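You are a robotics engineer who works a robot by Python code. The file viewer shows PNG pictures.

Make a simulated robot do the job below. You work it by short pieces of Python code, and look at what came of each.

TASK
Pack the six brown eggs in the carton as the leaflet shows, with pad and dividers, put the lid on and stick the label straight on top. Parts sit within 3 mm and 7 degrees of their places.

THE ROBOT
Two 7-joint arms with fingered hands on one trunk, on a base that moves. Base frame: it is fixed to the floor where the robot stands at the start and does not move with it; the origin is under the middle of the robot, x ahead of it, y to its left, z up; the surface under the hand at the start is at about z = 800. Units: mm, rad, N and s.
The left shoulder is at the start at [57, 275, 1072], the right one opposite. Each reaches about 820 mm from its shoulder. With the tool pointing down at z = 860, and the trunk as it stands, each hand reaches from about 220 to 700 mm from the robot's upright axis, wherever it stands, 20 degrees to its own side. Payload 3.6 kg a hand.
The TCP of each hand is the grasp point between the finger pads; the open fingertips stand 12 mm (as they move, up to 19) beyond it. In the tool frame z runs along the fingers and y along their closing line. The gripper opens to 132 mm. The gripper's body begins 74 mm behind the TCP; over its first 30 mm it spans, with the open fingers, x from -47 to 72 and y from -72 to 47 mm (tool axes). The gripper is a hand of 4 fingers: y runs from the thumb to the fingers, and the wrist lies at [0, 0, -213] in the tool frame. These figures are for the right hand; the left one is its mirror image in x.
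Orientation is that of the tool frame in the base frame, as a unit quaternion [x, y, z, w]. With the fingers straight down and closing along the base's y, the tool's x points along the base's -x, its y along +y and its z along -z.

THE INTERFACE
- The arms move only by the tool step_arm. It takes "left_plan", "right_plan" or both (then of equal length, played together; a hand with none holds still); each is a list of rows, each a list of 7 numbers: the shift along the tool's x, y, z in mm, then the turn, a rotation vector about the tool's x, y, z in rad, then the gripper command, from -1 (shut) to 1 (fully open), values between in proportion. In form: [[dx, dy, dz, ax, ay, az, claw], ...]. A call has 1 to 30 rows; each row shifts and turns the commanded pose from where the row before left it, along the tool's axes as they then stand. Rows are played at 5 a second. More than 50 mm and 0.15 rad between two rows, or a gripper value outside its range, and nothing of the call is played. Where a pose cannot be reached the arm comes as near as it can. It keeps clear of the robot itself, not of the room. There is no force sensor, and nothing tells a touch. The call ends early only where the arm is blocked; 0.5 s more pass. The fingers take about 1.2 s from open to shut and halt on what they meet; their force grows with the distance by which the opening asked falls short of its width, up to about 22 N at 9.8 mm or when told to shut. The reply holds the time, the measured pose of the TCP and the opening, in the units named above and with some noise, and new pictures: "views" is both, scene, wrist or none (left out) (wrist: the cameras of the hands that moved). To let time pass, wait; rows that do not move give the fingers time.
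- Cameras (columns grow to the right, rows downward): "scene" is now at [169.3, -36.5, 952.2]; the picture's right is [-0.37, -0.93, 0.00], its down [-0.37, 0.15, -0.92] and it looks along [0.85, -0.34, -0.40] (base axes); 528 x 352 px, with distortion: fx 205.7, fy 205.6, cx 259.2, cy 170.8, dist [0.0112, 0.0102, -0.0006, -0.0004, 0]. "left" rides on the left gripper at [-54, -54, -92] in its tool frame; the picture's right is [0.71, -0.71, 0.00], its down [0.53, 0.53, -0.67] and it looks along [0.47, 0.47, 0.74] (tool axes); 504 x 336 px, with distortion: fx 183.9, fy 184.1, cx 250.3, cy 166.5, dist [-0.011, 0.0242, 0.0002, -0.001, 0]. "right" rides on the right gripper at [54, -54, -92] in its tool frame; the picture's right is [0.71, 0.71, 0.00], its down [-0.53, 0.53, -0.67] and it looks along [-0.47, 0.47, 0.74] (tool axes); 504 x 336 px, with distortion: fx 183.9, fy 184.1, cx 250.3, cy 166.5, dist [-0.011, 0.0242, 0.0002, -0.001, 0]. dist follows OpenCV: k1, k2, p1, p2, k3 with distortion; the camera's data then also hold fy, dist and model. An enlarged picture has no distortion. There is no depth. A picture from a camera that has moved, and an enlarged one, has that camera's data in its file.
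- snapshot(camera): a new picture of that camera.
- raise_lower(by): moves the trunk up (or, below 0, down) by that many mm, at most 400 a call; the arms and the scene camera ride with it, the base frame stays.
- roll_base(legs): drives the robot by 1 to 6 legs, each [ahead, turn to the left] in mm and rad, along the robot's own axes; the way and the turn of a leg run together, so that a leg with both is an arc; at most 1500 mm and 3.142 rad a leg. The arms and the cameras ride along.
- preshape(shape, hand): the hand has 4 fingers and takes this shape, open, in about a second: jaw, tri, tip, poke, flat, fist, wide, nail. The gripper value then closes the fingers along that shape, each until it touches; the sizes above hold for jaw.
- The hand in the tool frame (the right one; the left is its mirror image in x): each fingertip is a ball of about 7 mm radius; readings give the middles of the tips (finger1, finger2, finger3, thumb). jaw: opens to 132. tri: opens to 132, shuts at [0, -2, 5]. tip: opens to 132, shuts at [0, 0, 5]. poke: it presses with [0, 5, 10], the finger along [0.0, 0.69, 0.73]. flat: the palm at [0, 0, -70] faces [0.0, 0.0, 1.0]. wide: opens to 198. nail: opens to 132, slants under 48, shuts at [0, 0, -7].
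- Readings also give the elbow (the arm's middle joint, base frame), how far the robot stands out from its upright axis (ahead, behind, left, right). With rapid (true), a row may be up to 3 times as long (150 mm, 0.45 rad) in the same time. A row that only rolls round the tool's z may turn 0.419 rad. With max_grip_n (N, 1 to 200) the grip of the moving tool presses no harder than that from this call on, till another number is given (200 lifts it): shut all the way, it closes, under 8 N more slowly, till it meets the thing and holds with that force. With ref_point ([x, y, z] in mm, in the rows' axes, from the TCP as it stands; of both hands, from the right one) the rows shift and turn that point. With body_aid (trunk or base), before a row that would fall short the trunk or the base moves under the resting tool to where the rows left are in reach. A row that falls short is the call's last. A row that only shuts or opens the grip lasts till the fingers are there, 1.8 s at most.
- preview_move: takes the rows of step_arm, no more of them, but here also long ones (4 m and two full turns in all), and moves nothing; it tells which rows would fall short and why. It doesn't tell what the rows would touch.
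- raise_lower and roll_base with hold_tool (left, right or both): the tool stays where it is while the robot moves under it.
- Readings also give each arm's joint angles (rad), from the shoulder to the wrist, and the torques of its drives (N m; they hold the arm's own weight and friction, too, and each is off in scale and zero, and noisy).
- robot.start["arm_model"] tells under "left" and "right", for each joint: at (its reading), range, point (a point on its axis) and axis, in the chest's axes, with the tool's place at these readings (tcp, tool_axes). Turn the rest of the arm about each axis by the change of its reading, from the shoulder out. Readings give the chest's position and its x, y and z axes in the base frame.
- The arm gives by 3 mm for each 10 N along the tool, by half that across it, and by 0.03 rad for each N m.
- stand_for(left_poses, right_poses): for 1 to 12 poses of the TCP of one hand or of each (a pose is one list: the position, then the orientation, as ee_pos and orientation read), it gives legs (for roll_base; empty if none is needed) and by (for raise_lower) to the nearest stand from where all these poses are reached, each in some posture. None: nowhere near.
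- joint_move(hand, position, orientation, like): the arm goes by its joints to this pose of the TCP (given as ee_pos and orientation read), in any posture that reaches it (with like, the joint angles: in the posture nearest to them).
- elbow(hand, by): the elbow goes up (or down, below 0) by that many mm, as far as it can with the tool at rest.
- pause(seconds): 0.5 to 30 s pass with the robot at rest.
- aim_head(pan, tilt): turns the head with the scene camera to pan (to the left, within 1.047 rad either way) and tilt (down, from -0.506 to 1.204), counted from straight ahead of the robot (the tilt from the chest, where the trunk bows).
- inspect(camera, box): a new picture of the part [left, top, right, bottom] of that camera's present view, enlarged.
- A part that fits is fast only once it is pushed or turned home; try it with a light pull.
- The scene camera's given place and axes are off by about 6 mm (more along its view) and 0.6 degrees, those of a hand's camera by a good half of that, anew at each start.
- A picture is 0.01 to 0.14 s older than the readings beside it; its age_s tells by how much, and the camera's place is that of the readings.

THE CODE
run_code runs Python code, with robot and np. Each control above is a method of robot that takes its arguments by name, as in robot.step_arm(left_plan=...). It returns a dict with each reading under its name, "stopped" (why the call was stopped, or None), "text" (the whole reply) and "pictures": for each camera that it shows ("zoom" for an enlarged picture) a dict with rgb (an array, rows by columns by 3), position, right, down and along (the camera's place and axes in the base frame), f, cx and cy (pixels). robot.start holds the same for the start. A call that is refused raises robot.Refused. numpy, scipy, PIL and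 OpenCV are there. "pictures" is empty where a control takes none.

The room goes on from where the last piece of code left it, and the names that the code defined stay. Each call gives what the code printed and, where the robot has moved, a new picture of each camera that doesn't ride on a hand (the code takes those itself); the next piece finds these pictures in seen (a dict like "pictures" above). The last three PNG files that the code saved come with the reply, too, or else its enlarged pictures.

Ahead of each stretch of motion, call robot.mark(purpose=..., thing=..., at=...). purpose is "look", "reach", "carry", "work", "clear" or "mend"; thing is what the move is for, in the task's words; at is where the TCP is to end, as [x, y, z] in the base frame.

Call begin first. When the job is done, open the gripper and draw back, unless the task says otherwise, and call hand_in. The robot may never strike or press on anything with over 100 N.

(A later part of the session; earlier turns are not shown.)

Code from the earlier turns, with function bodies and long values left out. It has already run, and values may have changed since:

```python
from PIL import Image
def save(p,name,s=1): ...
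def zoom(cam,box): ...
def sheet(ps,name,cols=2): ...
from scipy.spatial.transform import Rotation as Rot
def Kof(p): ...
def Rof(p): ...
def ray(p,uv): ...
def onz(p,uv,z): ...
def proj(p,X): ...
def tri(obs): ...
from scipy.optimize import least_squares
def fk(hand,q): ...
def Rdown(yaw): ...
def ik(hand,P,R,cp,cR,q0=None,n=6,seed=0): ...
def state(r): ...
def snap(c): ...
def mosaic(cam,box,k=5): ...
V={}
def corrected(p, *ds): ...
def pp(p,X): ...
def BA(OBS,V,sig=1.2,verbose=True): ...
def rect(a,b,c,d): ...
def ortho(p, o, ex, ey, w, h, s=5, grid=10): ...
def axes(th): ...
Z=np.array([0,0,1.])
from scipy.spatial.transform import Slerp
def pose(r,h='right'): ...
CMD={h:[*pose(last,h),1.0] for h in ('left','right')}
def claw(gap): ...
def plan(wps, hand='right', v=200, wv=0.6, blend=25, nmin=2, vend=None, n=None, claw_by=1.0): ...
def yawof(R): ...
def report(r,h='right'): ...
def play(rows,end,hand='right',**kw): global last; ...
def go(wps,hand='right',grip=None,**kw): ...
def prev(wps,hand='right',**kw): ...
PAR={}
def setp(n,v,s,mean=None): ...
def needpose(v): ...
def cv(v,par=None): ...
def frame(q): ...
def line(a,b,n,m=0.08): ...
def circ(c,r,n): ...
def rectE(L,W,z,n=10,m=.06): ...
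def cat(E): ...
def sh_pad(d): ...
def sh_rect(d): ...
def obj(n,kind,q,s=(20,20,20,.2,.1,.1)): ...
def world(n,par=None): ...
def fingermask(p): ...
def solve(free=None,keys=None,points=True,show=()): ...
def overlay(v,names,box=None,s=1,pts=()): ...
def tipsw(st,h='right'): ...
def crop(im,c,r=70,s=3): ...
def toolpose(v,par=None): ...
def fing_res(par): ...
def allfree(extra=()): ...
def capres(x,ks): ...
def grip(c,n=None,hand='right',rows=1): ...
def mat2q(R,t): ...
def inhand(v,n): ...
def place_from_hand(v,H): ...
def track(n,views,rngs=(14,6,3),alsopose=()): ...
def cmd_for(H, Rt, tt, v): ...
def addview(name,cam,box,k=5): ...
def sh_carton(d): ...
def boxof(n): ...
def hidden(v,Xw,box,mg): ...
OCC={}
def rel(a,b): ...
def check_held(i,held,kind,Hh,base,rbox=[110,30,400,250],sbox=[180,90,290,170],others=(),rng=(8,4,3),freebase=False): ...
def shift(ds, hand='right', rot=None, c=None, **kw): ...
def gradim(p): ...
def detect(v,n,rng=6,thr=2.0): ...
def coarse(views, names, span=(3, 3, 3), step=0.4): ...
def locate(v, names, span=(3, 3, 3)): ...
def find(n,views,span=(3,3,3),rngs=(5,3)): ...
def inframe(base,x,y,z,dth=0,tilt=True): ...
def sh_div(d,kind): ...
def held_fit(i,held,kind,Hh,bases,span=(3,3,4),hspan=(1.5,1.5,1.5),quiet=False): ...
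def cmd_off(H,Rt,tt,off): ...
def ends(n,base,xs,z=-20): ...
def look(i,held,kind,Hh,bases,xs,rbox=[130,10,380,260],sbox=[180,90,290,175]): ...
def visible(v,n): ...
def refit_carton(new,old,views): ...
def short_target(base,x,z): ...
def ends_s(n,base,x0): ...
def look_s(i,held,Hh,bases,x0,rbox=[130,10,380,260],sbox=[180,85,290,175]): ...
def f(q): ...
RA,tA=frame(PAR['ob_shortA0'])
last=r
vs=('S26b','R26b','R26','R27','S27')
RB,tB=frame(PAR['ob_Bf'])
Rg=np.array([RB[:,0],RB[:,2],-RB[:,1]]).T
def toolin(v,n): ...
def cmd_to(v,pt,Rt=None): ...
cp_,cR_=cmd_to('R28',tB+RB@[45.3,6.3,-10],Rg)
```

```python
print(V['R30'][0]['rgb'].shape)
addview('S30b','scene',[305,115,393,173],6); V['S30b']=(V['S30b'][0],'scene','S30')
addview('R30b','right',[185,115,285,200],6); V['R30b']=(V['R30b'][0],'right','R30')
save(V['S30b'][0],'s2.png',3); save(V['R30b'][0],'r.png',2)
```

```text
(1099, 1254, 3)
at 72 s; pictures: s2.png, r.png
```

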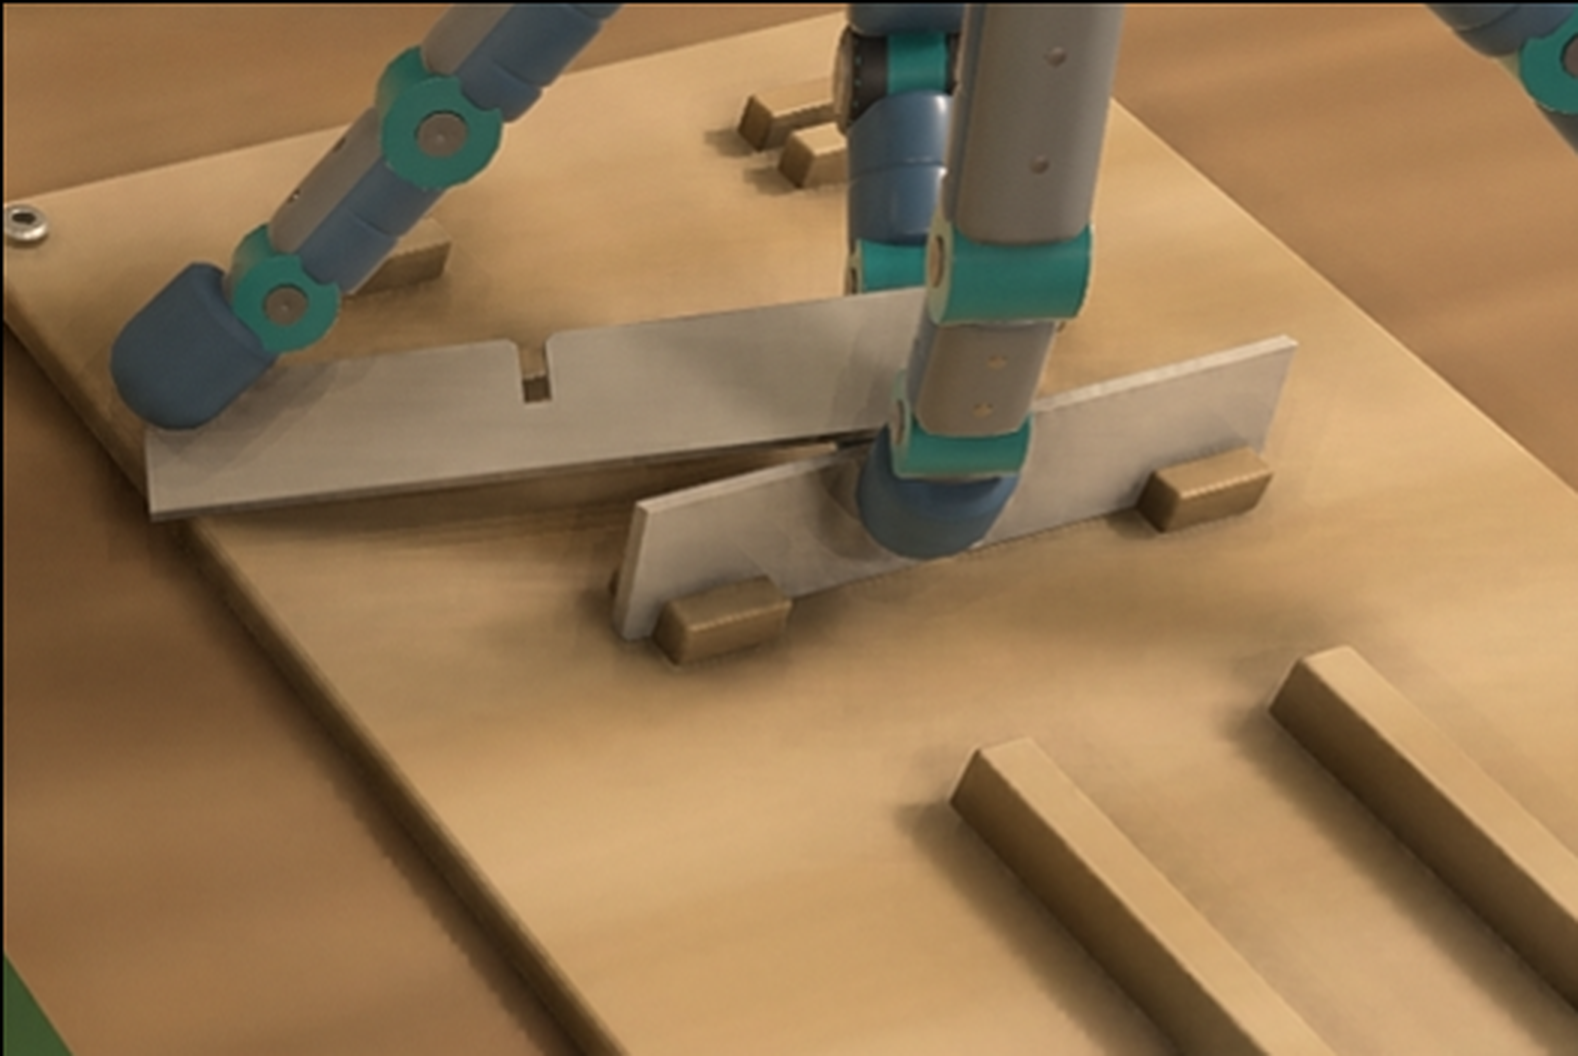

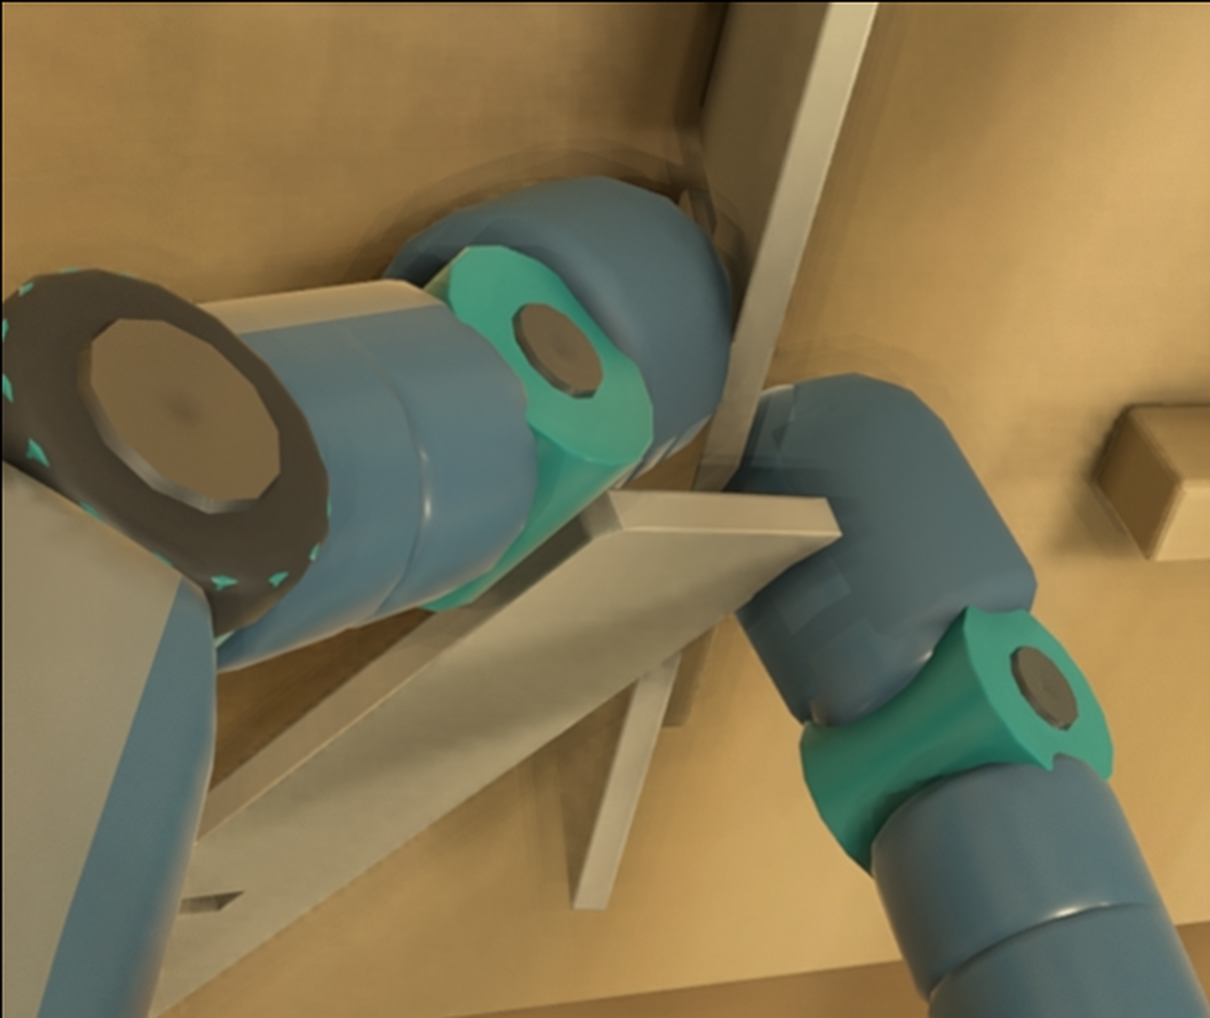

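```python
def fit_corners(name,pts,q0):
    def f(q):
        R,t=frame(q); return np.concatenate([pp(cv(v),t+R@np.array(x))-uv for x,v,uv in pts])
    s=least_squares(f,q0); print(s.x,s.fun.round(1)); obj(name,'short',s.x,(5,5,5,.2,.2,.2))
fit_corners('Bg',[((50.16,1.27,0),'R30b',(842/2,536/2)),((50.16,-1.27,0),'R30b',(826/2,499/2)),((50.16,1.27,-19),'R30b',(624/2,530/2)),((-50.16,1.27,0),'S30b',(151/3,513/3)),((-1.7,1.27,-10),'S30b',(525/3,403/3)),((1.7,1.27,-10),'S30b',(552/3,401/3)),((1.7,1.27,-10),'R30b',(245/2,890/2))],PAR['ob_Bf']+[0,0,0,0,.7,0])
obj('shortA2','short',[*PAR['ob_shortA0'],0.0,0],(1.5,.7,.1,.01,.1,.002))
vs=('S30b','R30b','R30')
for v in vs+('S30',): OCC[v]=['Bg','shortA2']
detect('S30','label0',4)
for g in(10,6,4,3):
    for v in vs:
        for n in('Bg','shortA2'): detect(v,n,g)
    solve(['ob_Bg','ob_shortA2','pose_R30','pose_S30'],[(v,n) for v in vs for n in('Bg','shortA2')]+[('S30','label0')],points=False,show=('ob','pose') if g==3 else ())
def showB(n):
    RB,tB=frame(PAR['ob_'+n])
    for x in(-50,0,50): print(x,'top edge',(RA.T@(tB+RB@[x,0,0]-tA)).round(1),'slot edge',(RA.T@(tB+RB@[x,0,-20]-tA)).round(1))
showB('Bf'); showB('Bg')
p,R=toolpose('R30'); print('tool',RA.T@(p-tA)); print('tips',(np.array(last['right_fingertips'])@R.T+p-tA)@RA)
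Xt,e=tri([(cv('R30b'),(845/2,470/2)),(cv('S30b'),(935/3,490/3))]); print('finger2 ball',R.T@(Xt-p),RA.T@(Xt-tA),e)
Rg_,tg_=frame(PAR['ob_Bg']); print('B end corners in tool',R.T@(tg_+Rg_@[45,0,0]-p),R.T@(tg_+Rg_@[45,0,-20]-p))
sheet([overlay('S30b',['Bg','shortA2'],[20,60,460,240],2),overlay('R30b',['Bg','shortA2'],None,1.2)],'a.png')
```

```text
[ 487.234 -399.927  816.266   -0.357    1.82    -0.522] [ 1.1 -0.2  0.8 -0.7 -0.8  0.3 -0.7  0.2 -1.  -0.1 -0.9 -0.6 -0.4  0.1]
ob_Bg [ 487.5321 -400.1717  815.8649   -0.3578    1.8215   -0.5202] sd [0.2689 0.3275 0.1676 0.0052 0.0037 0.0046]
ob_shortA2 [ 456.049  -444.391   823.6754   -0.2676   -0.0704    0.0001] sd [0.2633 0.3268 0.0968 0.002  0.0042 0.0017]
pose_R30 [-0.1581 -0.365  -0.1298 -0.0001 -0.0008  0.0001] sd [0.3077 0.3269 0.3253 0.0018 0.0018 0.0018]
pose_S30 [-0.0975  0.2194 -0.1642 -0.0001 -0.0001  0.0001] sd [0.5125 0.497  0.5414 0.0008 0.001  0.0013]
{'S30b:Bg': (62, 0.13), 'S30b:shortA2': (65, 1.51), 'R30b:Bg': (36, 0.14), 'R30b:shortA2': (21, 0.42), 'R30:Bg': (36, 0.18), 'R30:shortA2': (52, 0.46), 'S30:label0': (46, 0.04)}
-50 top edge [-94.   41.9 -13.4] slot edge [-83.7  58.1 -19.1]
0 top edge [-51.1  17.7  -5. ] slot edge [-40.8  33.9 -10.6]
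50 top edge [-8.2 -6.6  3.5] slot edge [ 2.1  9.6 -2.1]
-50 top edge [-94.4  41.2 -20.8] slot edge [-87.5  58.9 -14.4]
0 top edge [-51.1  19.9  -7.8] slot edge [-44.3  37.6  -1.4]
50 top edge [-7.8 -1.5  5.2] slot edge [-1.  16.2 11.6]
tool [-7.923  5.909  5.038]
tips [[ 73.805 -37.254  31.595]
 [-12.427  -2.959   0.372]
 [-88.049  53.075  -4.477]
 [ -4.282   9.596  -3.322]]
finger2 ball [ 1.808  8.94  10.638] [-10.891  -5.724  -2.19 ] [0.4441360077027342, 0.4441360077027635]
B end corners in tool [-1.254  6.134  2.762] [-2.822 -9.945 -9.027]
at 72 s; pictures: a.png
```

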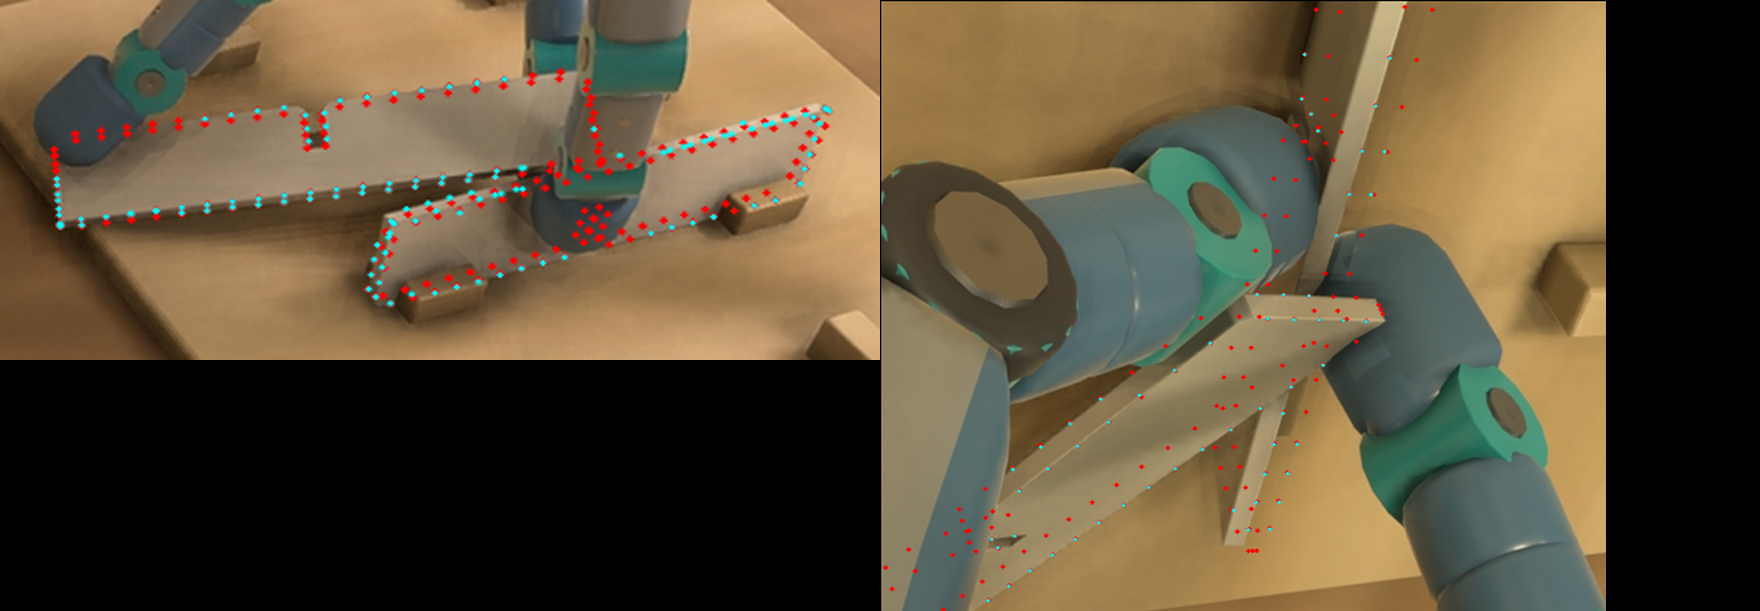

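```python
p0,R0c,_=CMD['right']
rows=[[0,0,dz,0,0,0,claw(g)] for g,dz in[(5,0),(9,0),(13,0),(17,0),(21,-1),(25,-1),(29,-1),(33,-1)]]
r=play(rows,[p0+R0c@[0,0,-4],R0c,claw(33)])
addview('R31','right',[130,40,380,260],5); addview('S31','scene',[290,70,430,180],6)
save(V['R31'][0],'r.png',.9); save(V['S31'][0],'s2.png',1.3)
```

```text
t 75.5 stopped None | pos [ 462.9 -438.5  832.4] err [-0.2 -1.1  1. ] roterr [-0.003  0.003  0.004] gap 31.8
  tips [[95.7, -0.2, -8.8], [0.1, 23.0, 4.5], [-93.5, -0.2, -6.9], [-0.1, -22.9, 5.4]] q [0.724, 1.293, -1.337, 1.646, 1.599, -1.19, -1.892] elbow [321.5, -559.3, 1207.7]
["right joints allow a turn about the tool's z of: [4.887, -1.047]"]
at 76 s; pictures: scene, r.png, s2.png
```

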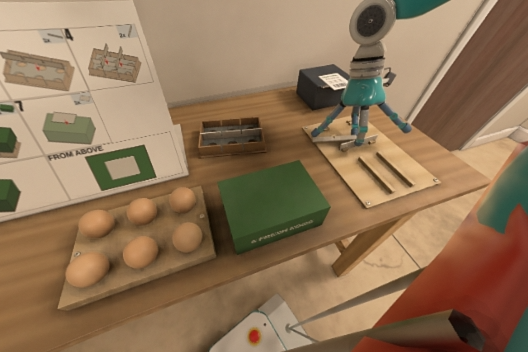

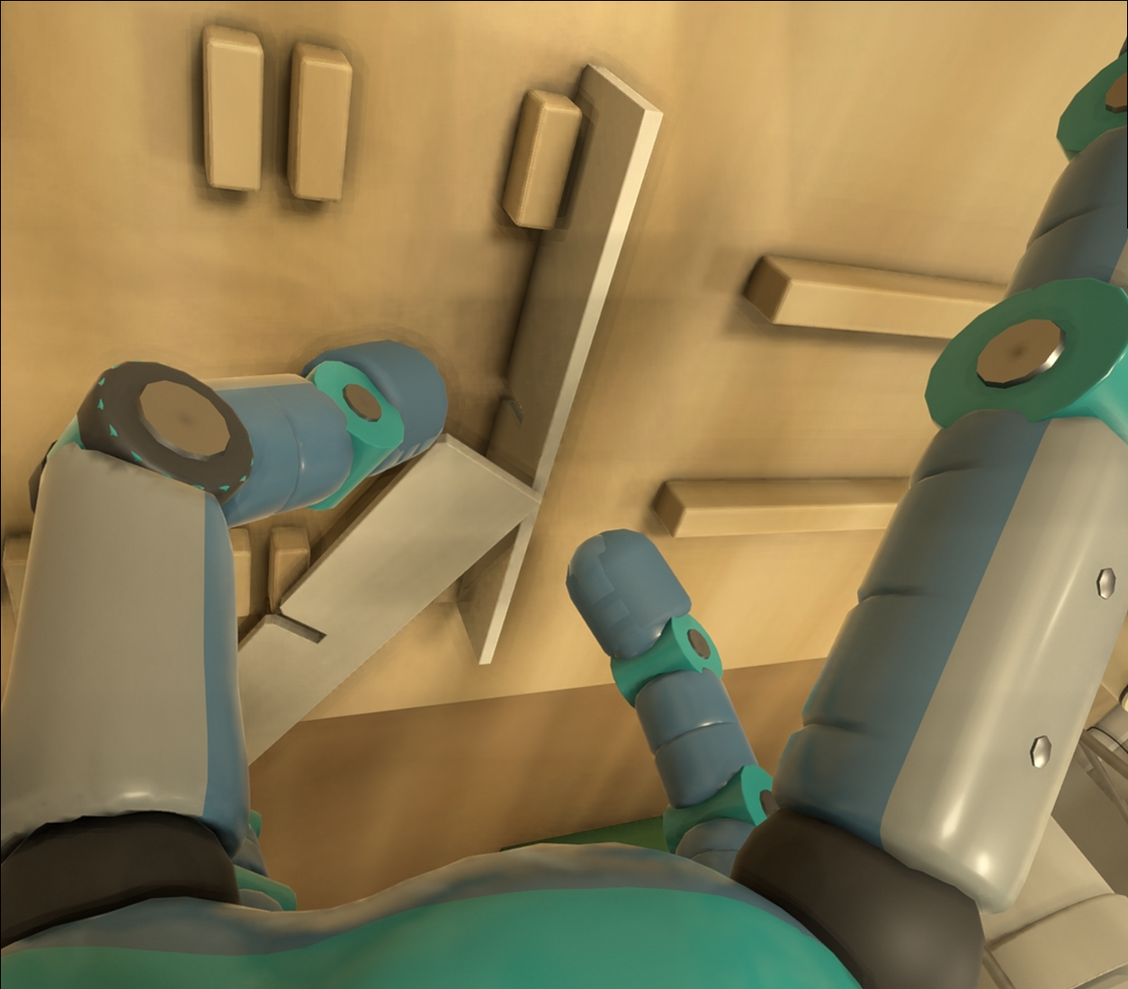

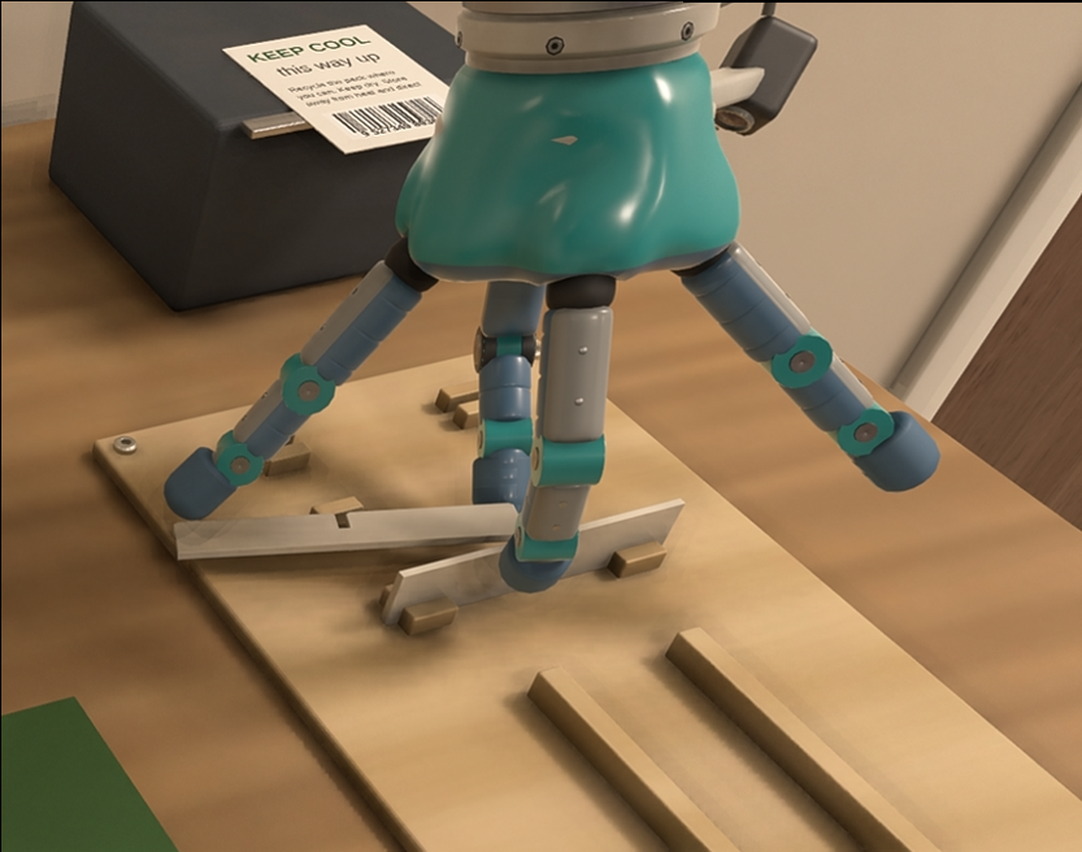

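```python
addview('S31b','scene',[305,115,393,173],6); V['S31b']=(V['S31b'][0],'scene','S31')
addview('R31b','right',[185,115,285,200],6); V['R31b']=(V['R31b'][0],'right','R31')
detect('S31','label0',4); solve(['pose_S31'],[('S31','label0')],points=False)
k=1/.9; j=1/1.3
fit_corners('Bh',[((50.16,1.27,0),'R31',(541*k,497*k)),((50.16,1.27,-19),'R31',(446*k,441*k)),((-50.16,1.27,0),'S31',(178*j,555*j)),((-50.16,1.27,-19),'S31',(175*j,524*j)),((1.7,1.27,-10),'R31',(327*k,636*k)),((1.7,1.27,-10),'S31',(350*j,527*j))],PAR['ob_Bf'])
obj('shortA3','short',PAR['ob_shortA1'].copy(),(1.5,.7,.1,.01,.1,.002))
vs=('S31b','R31b','R31')
for v in vs+('S31',): OCC[v]=['Bh','shortA3']
for g in(10,6,4,3):
    for v in vs:
        for n in('Bh','shortA3'): detect(v,n,g)
    solve(['ob_Bh','ob_shortA3','pose_R31','pose_S31'],[(v,n) for v in vs for n in('Bh','shortA3')]+[('S31','label0')],points=False,show=('ob','pose') if g==3 else ())
showB('Bh'); showB('shortA3')
p,R=toolpose('R31'); print('tool',RA.T@(p-tA)); print('tips',(np.array(last['right_fingertips'])@R.T+p-tA)@RA)
Rg_,tg_=frame(PAR['ob_Bh']); print('B in tool',[(R.T@(tg_+Rg_@np.array(x)-p)).round(1) for x in([50,0,0],[50,0,-20],[40,0,0],[40,0,-20],[-50,0,0],[-50,0,-20])])
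sheet([overlay('S31b',['Bh','shortA3'],[20,60,460,240],2),overlay('R31b',['Bh','shortA3'],None,1.4)],'a.png')
```

```text
[ 488.029 -399.975  816.217   -0.591    1.389   -0.207] [-0.2  0.5 -0.6  0.5  0.9 -0.8 -0.1 -1.   0.4 -0.7  0.9  2.1]
ob_Bh [ 488.651  -399.9376  817.1544   -0.5848    1.3293   -0.2283] sd [0.2608 0.3036 0.1455 0.0036 0.0047 0.0033]
ob_shortA3 [ 454.1982 -443.9706  823.645    -0.2682    0.0133   -0.0007] sd [0.2452 0.3171 0.0964 0.0017 0.0037 0.0015]
pose_R31 [-0.0641  0.4864 -0.3508 -0.0014 -0.0004 -0.0002] sd [0.2971 0.3159 0.249  0.0017 0.0017 0.0017]
pose_S31 [ 0.088   0.1392  0.0882  0.     -0.     -0.0001] sd [0.5044 0.4925 0.5267 0.0008 0.001  0.0013]
{'S31b:Bh': (71, 0.35), 'S31b:shortA3': (65, 0.15), 'R31b:Bh': (52, 0.18), 'R31b:shortA3': (40, 0.2), 'R31:Bh': (60, 0.09), 'R31:shortA3': (73, 0.22), 'S31:label0': (45, 0.05)}
-50 top edge [-96.   42.3 -14.8] slot edge [-86.9  59.5 -19.2]
0 top edge [-51.6  20.9  -6.5] slot edge [-42.5  38.1 -10.9]
50 top edge [-7.2 -0.5  1.8] slot edge [ 1.9 16.7 -2.6]
-50 top edge [-50.   -0.7  -0. ] slot edge [-50.   -0.4 -20. ]
0 top edge [-0.  -0.7 -0. ] slot edge [ -0.   -0.4 -20. ]
50 top edge [50.  -0.7  0. ] slot edge [ 50.   -0.4 -20. ]
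tool [-7.561  6.509  9.316]
tips [[ 74.673 -36.53   34.242]
 [-19.229 -13.694  11.536]
 [-87.799  53.996  -0.518]
 [  4.119  23.364  -2.221]]
B in tool [array([2.4, 3.4, 9.5]), array([  1.2, -16.5,   8. ]), array([-7.6,  4. ,  9.6]), array([ -8.8, -15.9,   8.1]), array([-97.4,   9.5,  10.3]), array([-98.6, -10.4,   8.9])]
at 76 s; pictures: a.png
```

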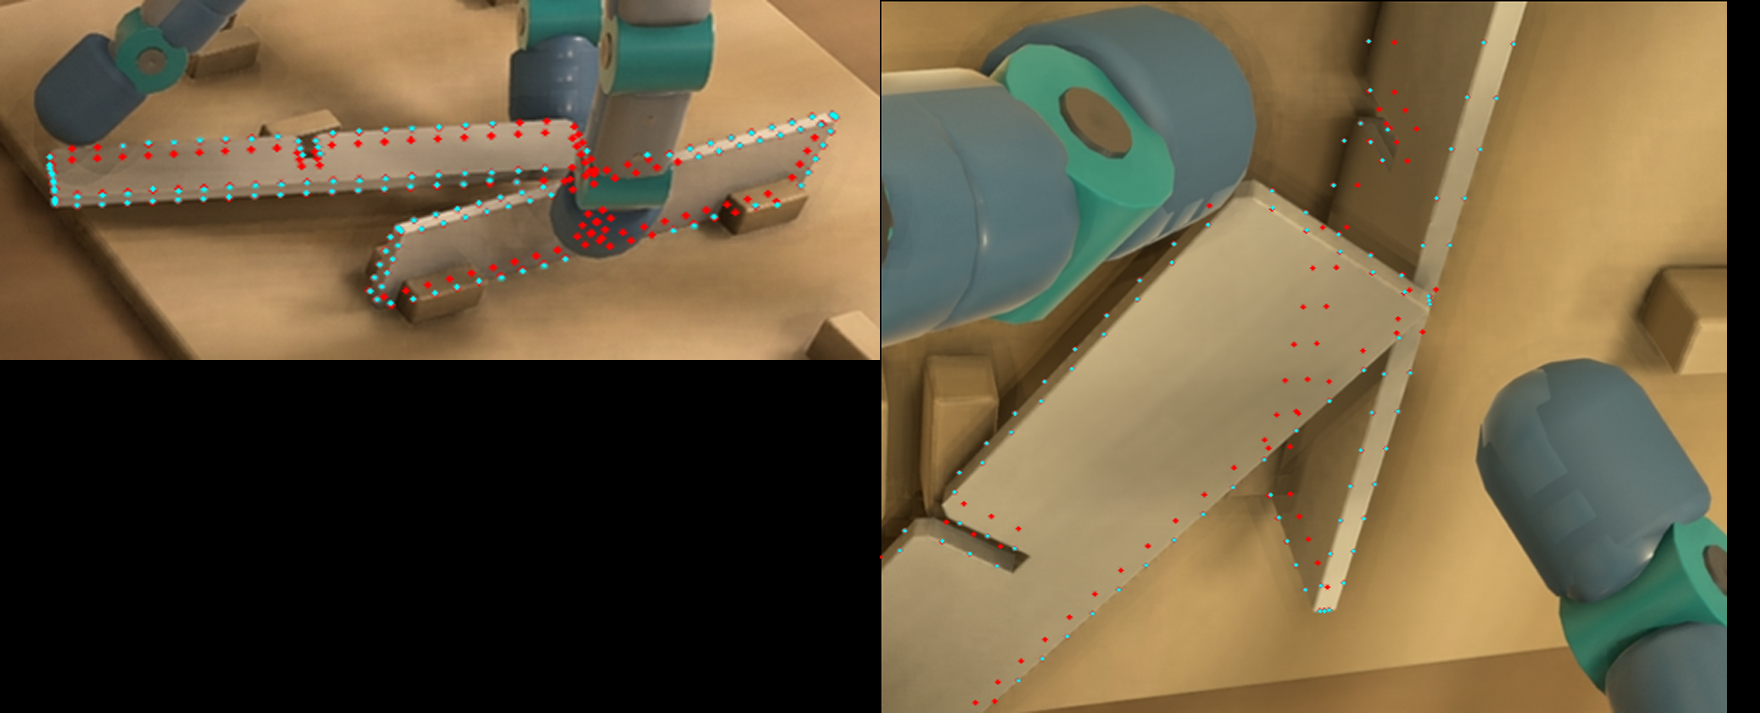

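```python
p0,R0c,_=CMD['right']
rows=[[dx,dy,0,0,0,0,claw(g)] for g,dx,dy in[(33,-2,0),(30,-1.5,.5),(27,0,.7),(25,0,.8),(23.5,0,0)]]
r=play(rows,[p0+R0c@[-3.5,2,0],R0c,claw(23.5)],max_grip_n=3)
def seeB(i,name,prevname,A='shortA3'):
    rv,sv='R%d'%i,'S%d'%i
    addview(rv,'right',[130,40,380,260],5); addview(sv,'scene',[290,70,430,180],6)
    obj(name,'short',PAR['ob_'+prevname].copy(),(8,8,8,.3,.3,.3)); OCC[rv]=OCC[sv]=[name]
    save(V[rv][0],'r.png',.9); save(V[sv][0],'s2.png',1.3)
seeB(32,'Bi','Bh')
```

```text
t 77.4 stopped None | pos [ 464.2 -434.3  833.6] err [-0.  -0.8  2.2] roterr [-0.003  0.003  0.004] gap 21.6
  tips [[91.8, 0.0, -6.0], [-0.5, 18.2, 5.5], [-91.9, -0.5, -5.0], [0.4, -18.0, 4.9]] q [0.73, 1.286, -1.337, 1.651, 1.595, -1.194, -1.876] elbow [324.6, -556.8, 1207.7]
["right joints allow a turn about the tool's z of: [4.887, -1.047]"]
at 77 s; pictures: scene, r.png, s2.png
```

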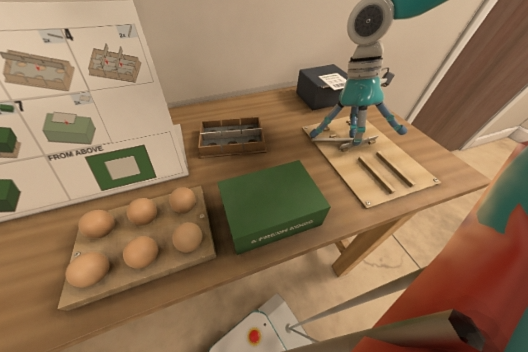

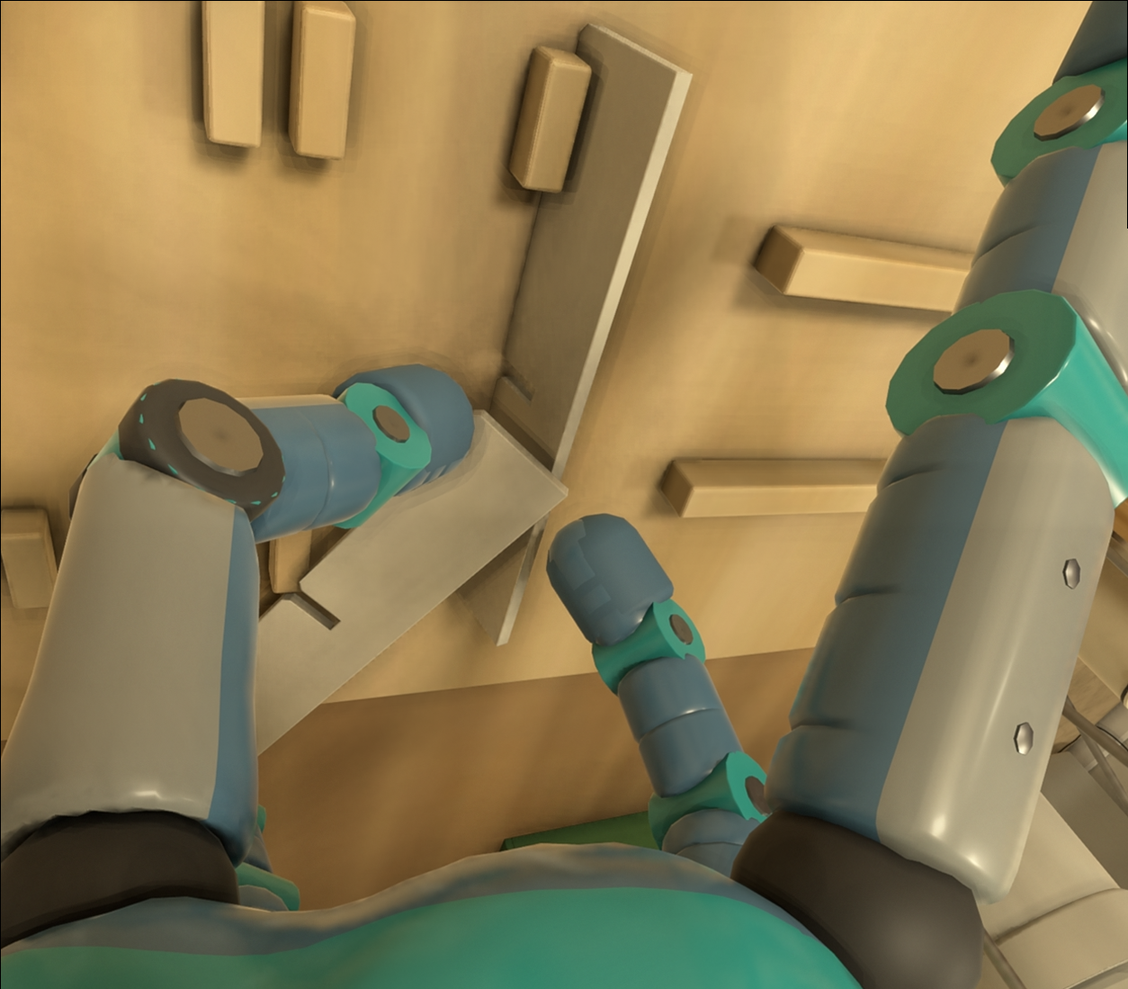

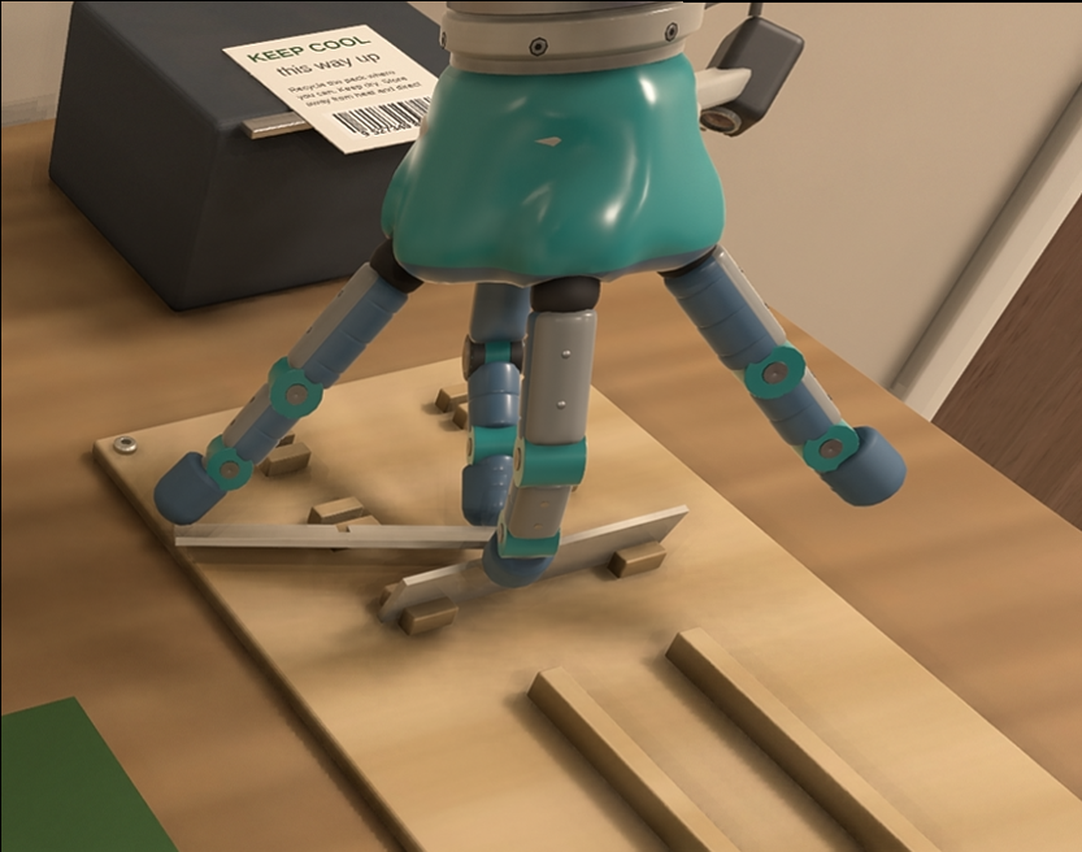

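```python
def refitB(i,name,A,Aprev,pts,q0):
    rv,sv='R%d'%i,'S%d'%i
    detect(sv,'label0',4); solve(['pose_'+sv],[(sv,'label0')],points=False)
    if pts: fit_corners(name,pts,q0)
    obj(A,'short',Aprev,(1.5,4,1.5,.02,.3,.02)); vs=(rv,sv)
    for v in vs: OCC[v]=[name,A]
    for g in(12,8,5,3,3):
        for v in vs:
            for n in(name,A): detect(v,n,g)
        solve(['ob_'+name,'ob_'+A,'pose_'+rv],[(v,n) for v in vs for n in(name,A)],points=False)
    showB(name); showB(A)
    p,R=toolpose(rv); print('tool',RA.T@(p-tA)); Rg_,tg_=frame(PAR['ob_'+name]); print('B in tool',[(R.T@(tg_+Rg_@np.array(x)-p)).round(1) for x in([50,0,0],[50,0,-20],[40,0,0],[40,0,-20],[-50,0,0],[-50,0,-20])])
    sheet([overlay(sv,[name,A],[100,340,580,520],2),overlay(rv,[name,A],[250,0,850,850],.8)],'a.png')
q=PAR['ob_shortA0']; Aq=[*(tA+RA@[0,-5,-.5]),q[3],.27,0]
refitB(32,'Bi','shortA4',Aq,[((50.16,1.27,0),'R32',(567*k,493*k)),((50.16,1.27,-19),'R32',(486*k,414*k)),((-50.16,1.27,0),'S32',(176*j,538*j)),((-50.16,1.27,-19),'S32',(176*j,526*j)),((1.7,1.27,-10),'R32',(340*k,623*k))],PAR['ob_Bf'])
```

```text
[ 487.918 -396.736  820.546   -0.708    1.095   -0.151] [ 2.8  1.9 -3.5 -0.1 -1.2 -1.2 -2.2 -2.2  2.4 -3.3]
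-50 top edge [-97.1  44.2 -10.2] slot edge [-87.3  59.2 -19. ]
0 top edge [-53.9  19.8  -3.6] slot edge [-44.1  34.8 -12.4]
50 top edge [-10.8  -4.6   3. ] slot edge [-1.  10.4 -5.9]
-50 top edge [-50.2  -3.2   0. ] slot edge [-50.3   1.3 -19.5]
0 top edge [-0.2 -3.4 -0.2] slot edge [ -0.3   1.1 -19.7]
50 top edge [49.8 -3.6 -0.4] slot edge [ 49.7   1.  -19.9]
tool [-13.007   6.5     9.734]
B in tool [array([ 6.1,  6. , 10. ]), array([  5.8, -13.7,  13.5]), array([-3.9,  6.1,  9.6]), array([ -4.2, -13.6,  13.1]), array([-93.8,   6.9,   5.8]), array([-94.2, -12.8,   9.3])]
at 77 s; pictures: a.png
```

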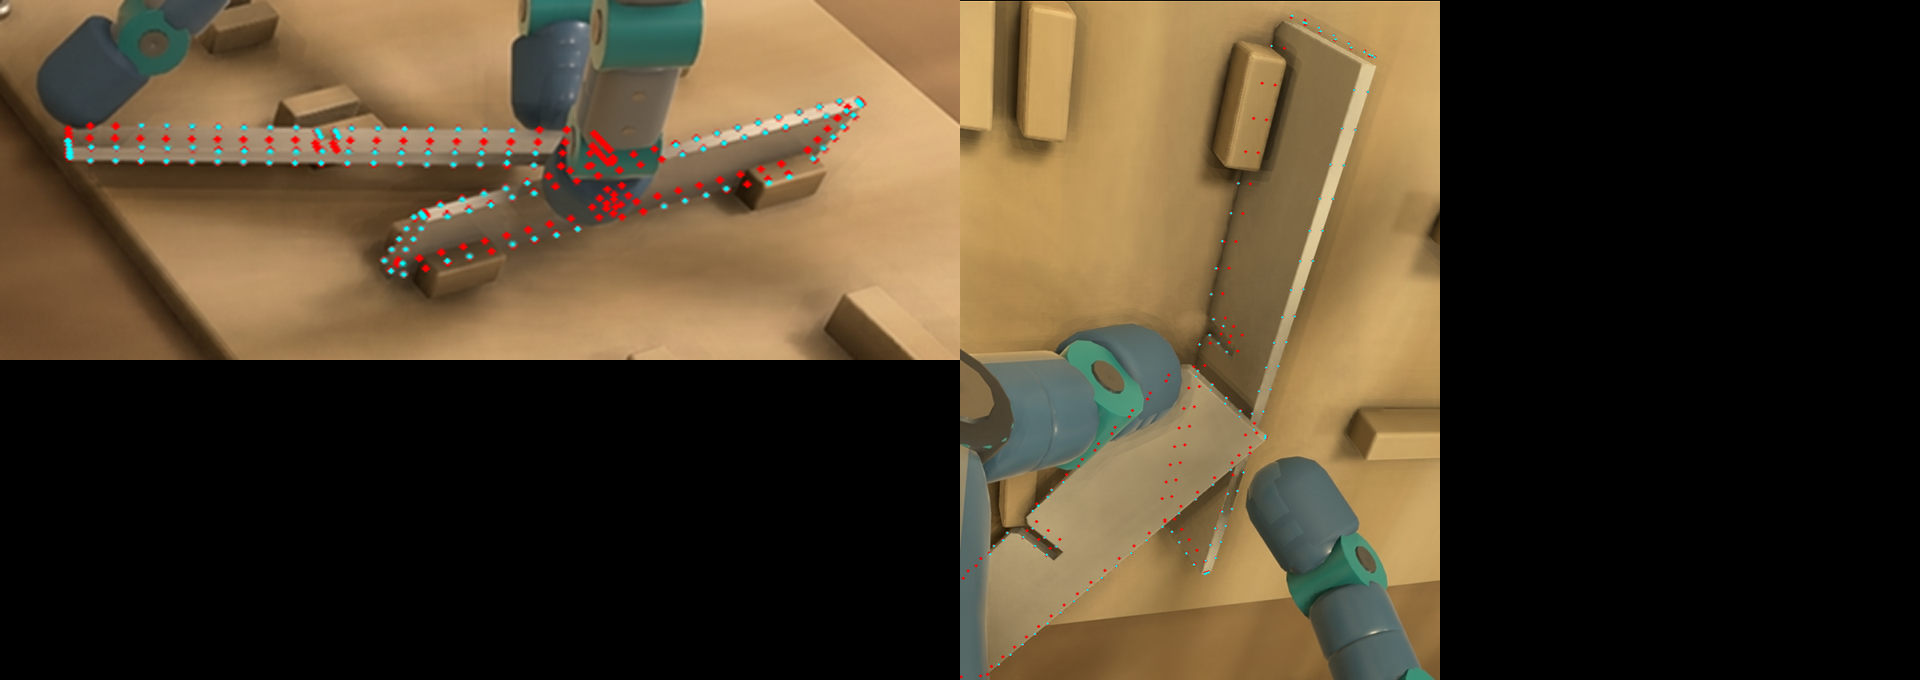

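```python
p0,R0c,_=CMD['right']; up=-R0c[:,2]
Rn=Slerp([0,1],Rot.from_matrix([R0c,Rdown(0.2)]))(0.8).as_matrix()
r=go([(p0+up*16,None,None),(tA+RA@[-62,25,48],Rn,None)],v=70,wv=.5,blend=6)
addview('R33','right',[100,10,400,270],4); addview('S33','scene',[270,60,410,180],6)
save(V['R33'][0],'r.png'); save(V['S33'][0],'s2.png',1.3)
```

```text
t 79.8 stopped None | pos [ 493.7 -391.8  873.6] err [-1.7 -0.8  1.9] roterr [-0.003  0.001  0.004] gap 23.4
  tips [[91.8, 0.0, -6.0], [-0.2, 17.7, 5.2], [-89.4, -0.1, -4.1], [-0.1, -18.9, 5.0]] q [0.756, 1.358, -1.278, 1.948, 1.326, -1.107, -1.093] elbow [316.0, -562.3, 1230.1]
["right joints allow a turn about the tool's z of: [4.189, -1.92]"]
at 80 s; pictures: scene, r.png, s2.png
```

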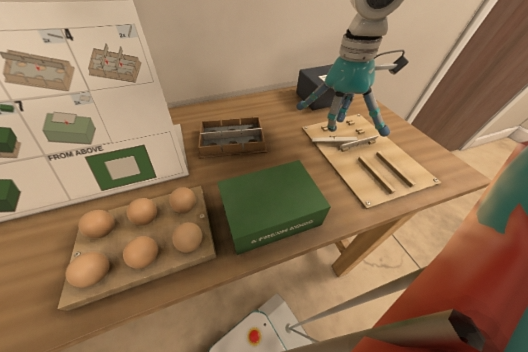

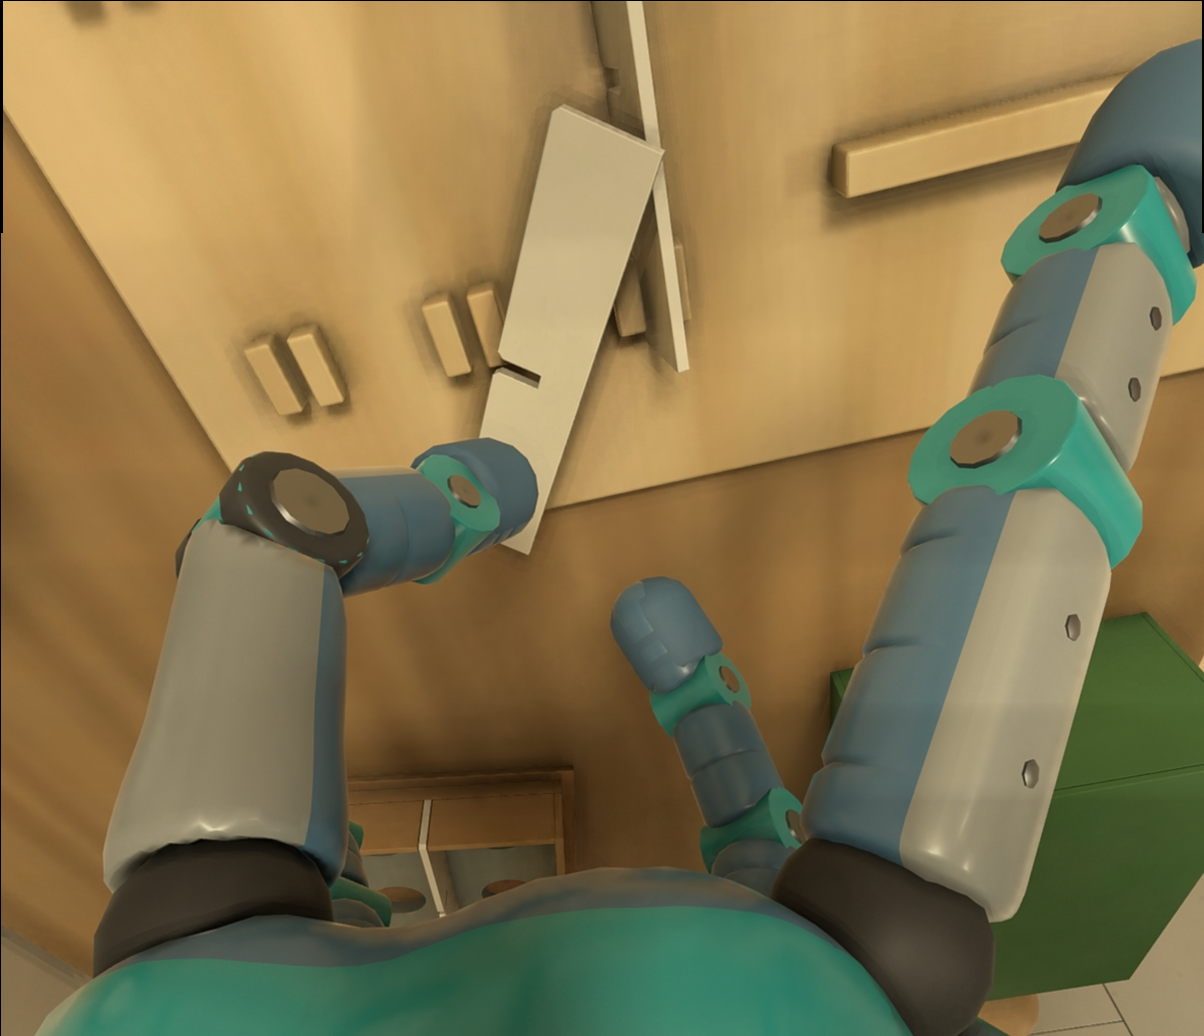

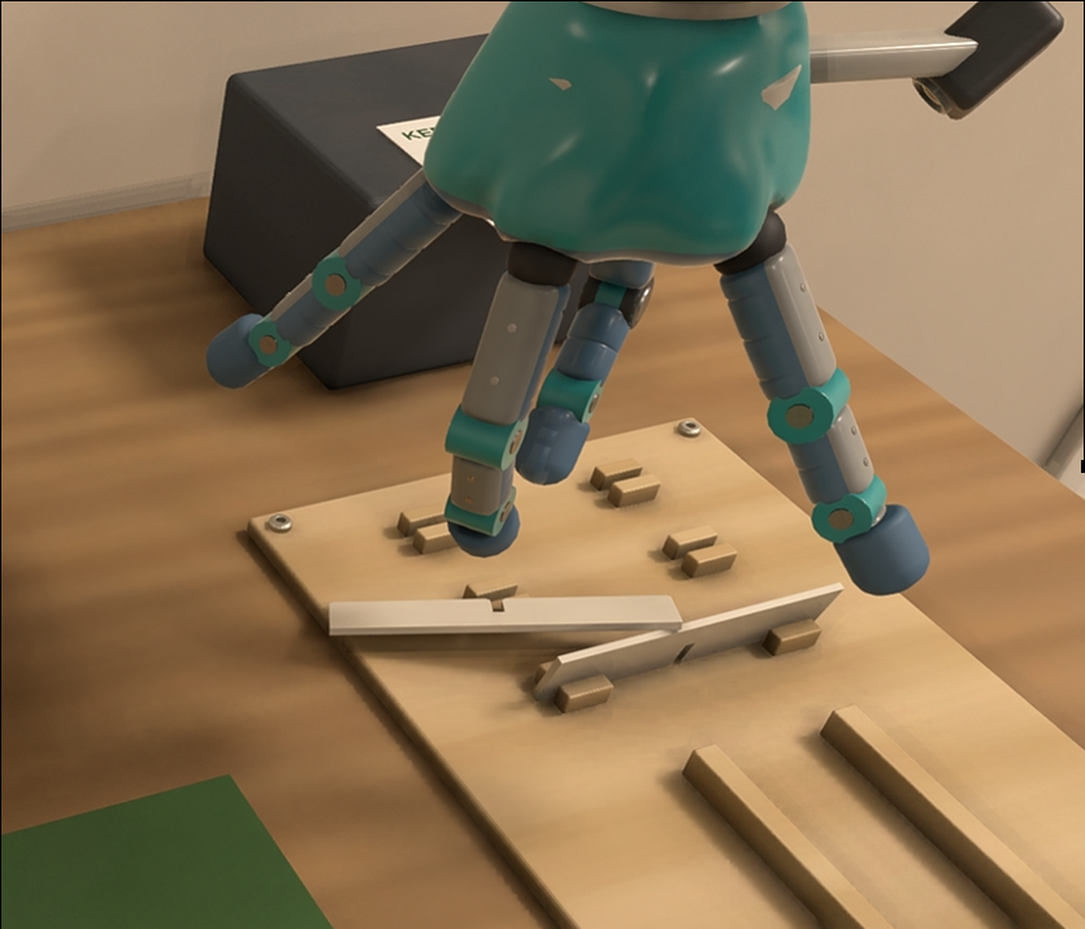

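```python
rv,sv='R33','S33'
obj('Bj','short',PAR['ob_Bf'].copy(),(8,8,8,.3,.3,.3)); obj('shortA5','short',PAR['ob_shortA4'].copy(),(1.5,4,1.5,.02,.3,.02))
fit_corners('Bj',[((50.16,1.27,0),rv,(663,154)),((50.16,1.27,-19),rv,(562,108)),((-50.16,1.27,0),rv,(528,555)),((-50.16,1.27,0),sv,(330*j,630*j)),((-50.16,1.27,-19),sv,(329*j,604*j)),((50.16,1.27,0),sv,(682*j,622*j)),((50.16,1.27,-19),sv,(671*j,596*j))],PAR['ob_Bf'])
OCC[rv]=OCC[sv]=['Bj','shortA5']
for n,uv in(('scrFL',(279*j,522*j)),('scrFR',(689*j,427*j))): print(n,pp(cv(sv),PAR['pt_'+n]),uv)
for g in(10,6,4,3,3):
    for v in(rv,sv):
        for n in('Bj','shortA5'): detect(v,n,g)
    solve(['ob_Bj','ob_shortA5','pose_'+rv],[(v,n) for v in(rv,sv) for n in('Bj','shortA5')],points=False)
showB('Bj'); showB('shortA5'); print(PAR['pose_R33'])
u_,w_=RA[:,1],RA[:,0]
ims=[ortho(cv('R33'),tA+RA@[-45,25,-20],w_,u_,130,100,7),ortho(cv('R33'),tA+RA@[-45,25,-13],w_,u_,130,100,7)]
sheet(ims,'a.png')
Image.fromarray(np.vstack([ortho(cv('zs2'),tA+RA@[0,-8,-12],w_,Z,120,30,8),ortho(cv('S33'),tA+RA@[0,-8,-12],w_,Z,120,30,8)])).save('b.png')
```

```text
[ 487.204 -396.551  818.324   -0.647    1.274   -0.221] [ 1.7  0.5 -1.1 -1.4  0.8 -0.8 -1.5 -1.2 -1.3 -0.1 -0.2 -0.5 -1.  -0.1]
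scrFL [215.441 402.547] (214.61538461538458, 401.5384615384615)
scrFR [530.864 328.391] (530.0, 328.46153846153845)
-50 top edge [-97.2  42.6 -13.5] slot edge [-87.1  59.  -18.9]
0 top edge [-53.9  18.8  -5.6] slot edge [-43.9  35.2 -11. ]
50 top edge [-10.6  -5.    2.4] slot edge [-0.6 11.5 -3. ]
-50 top edge [-50.6  -3.6  -0. ] slot edge [-50.6   0.8 -19.5]
0 top edge [-0.6 -3.6 -0. ] slot edge [ -0.6   0.8 -19.5]
50 top edge [49.4 -3.6 -0. ] slot edge [ 49.4   0.8 -19.5]
[-0.068 -0.227 -0.355  0.001  0.    -0.   ]
at 80 s; pictures: a.png, b.png
```

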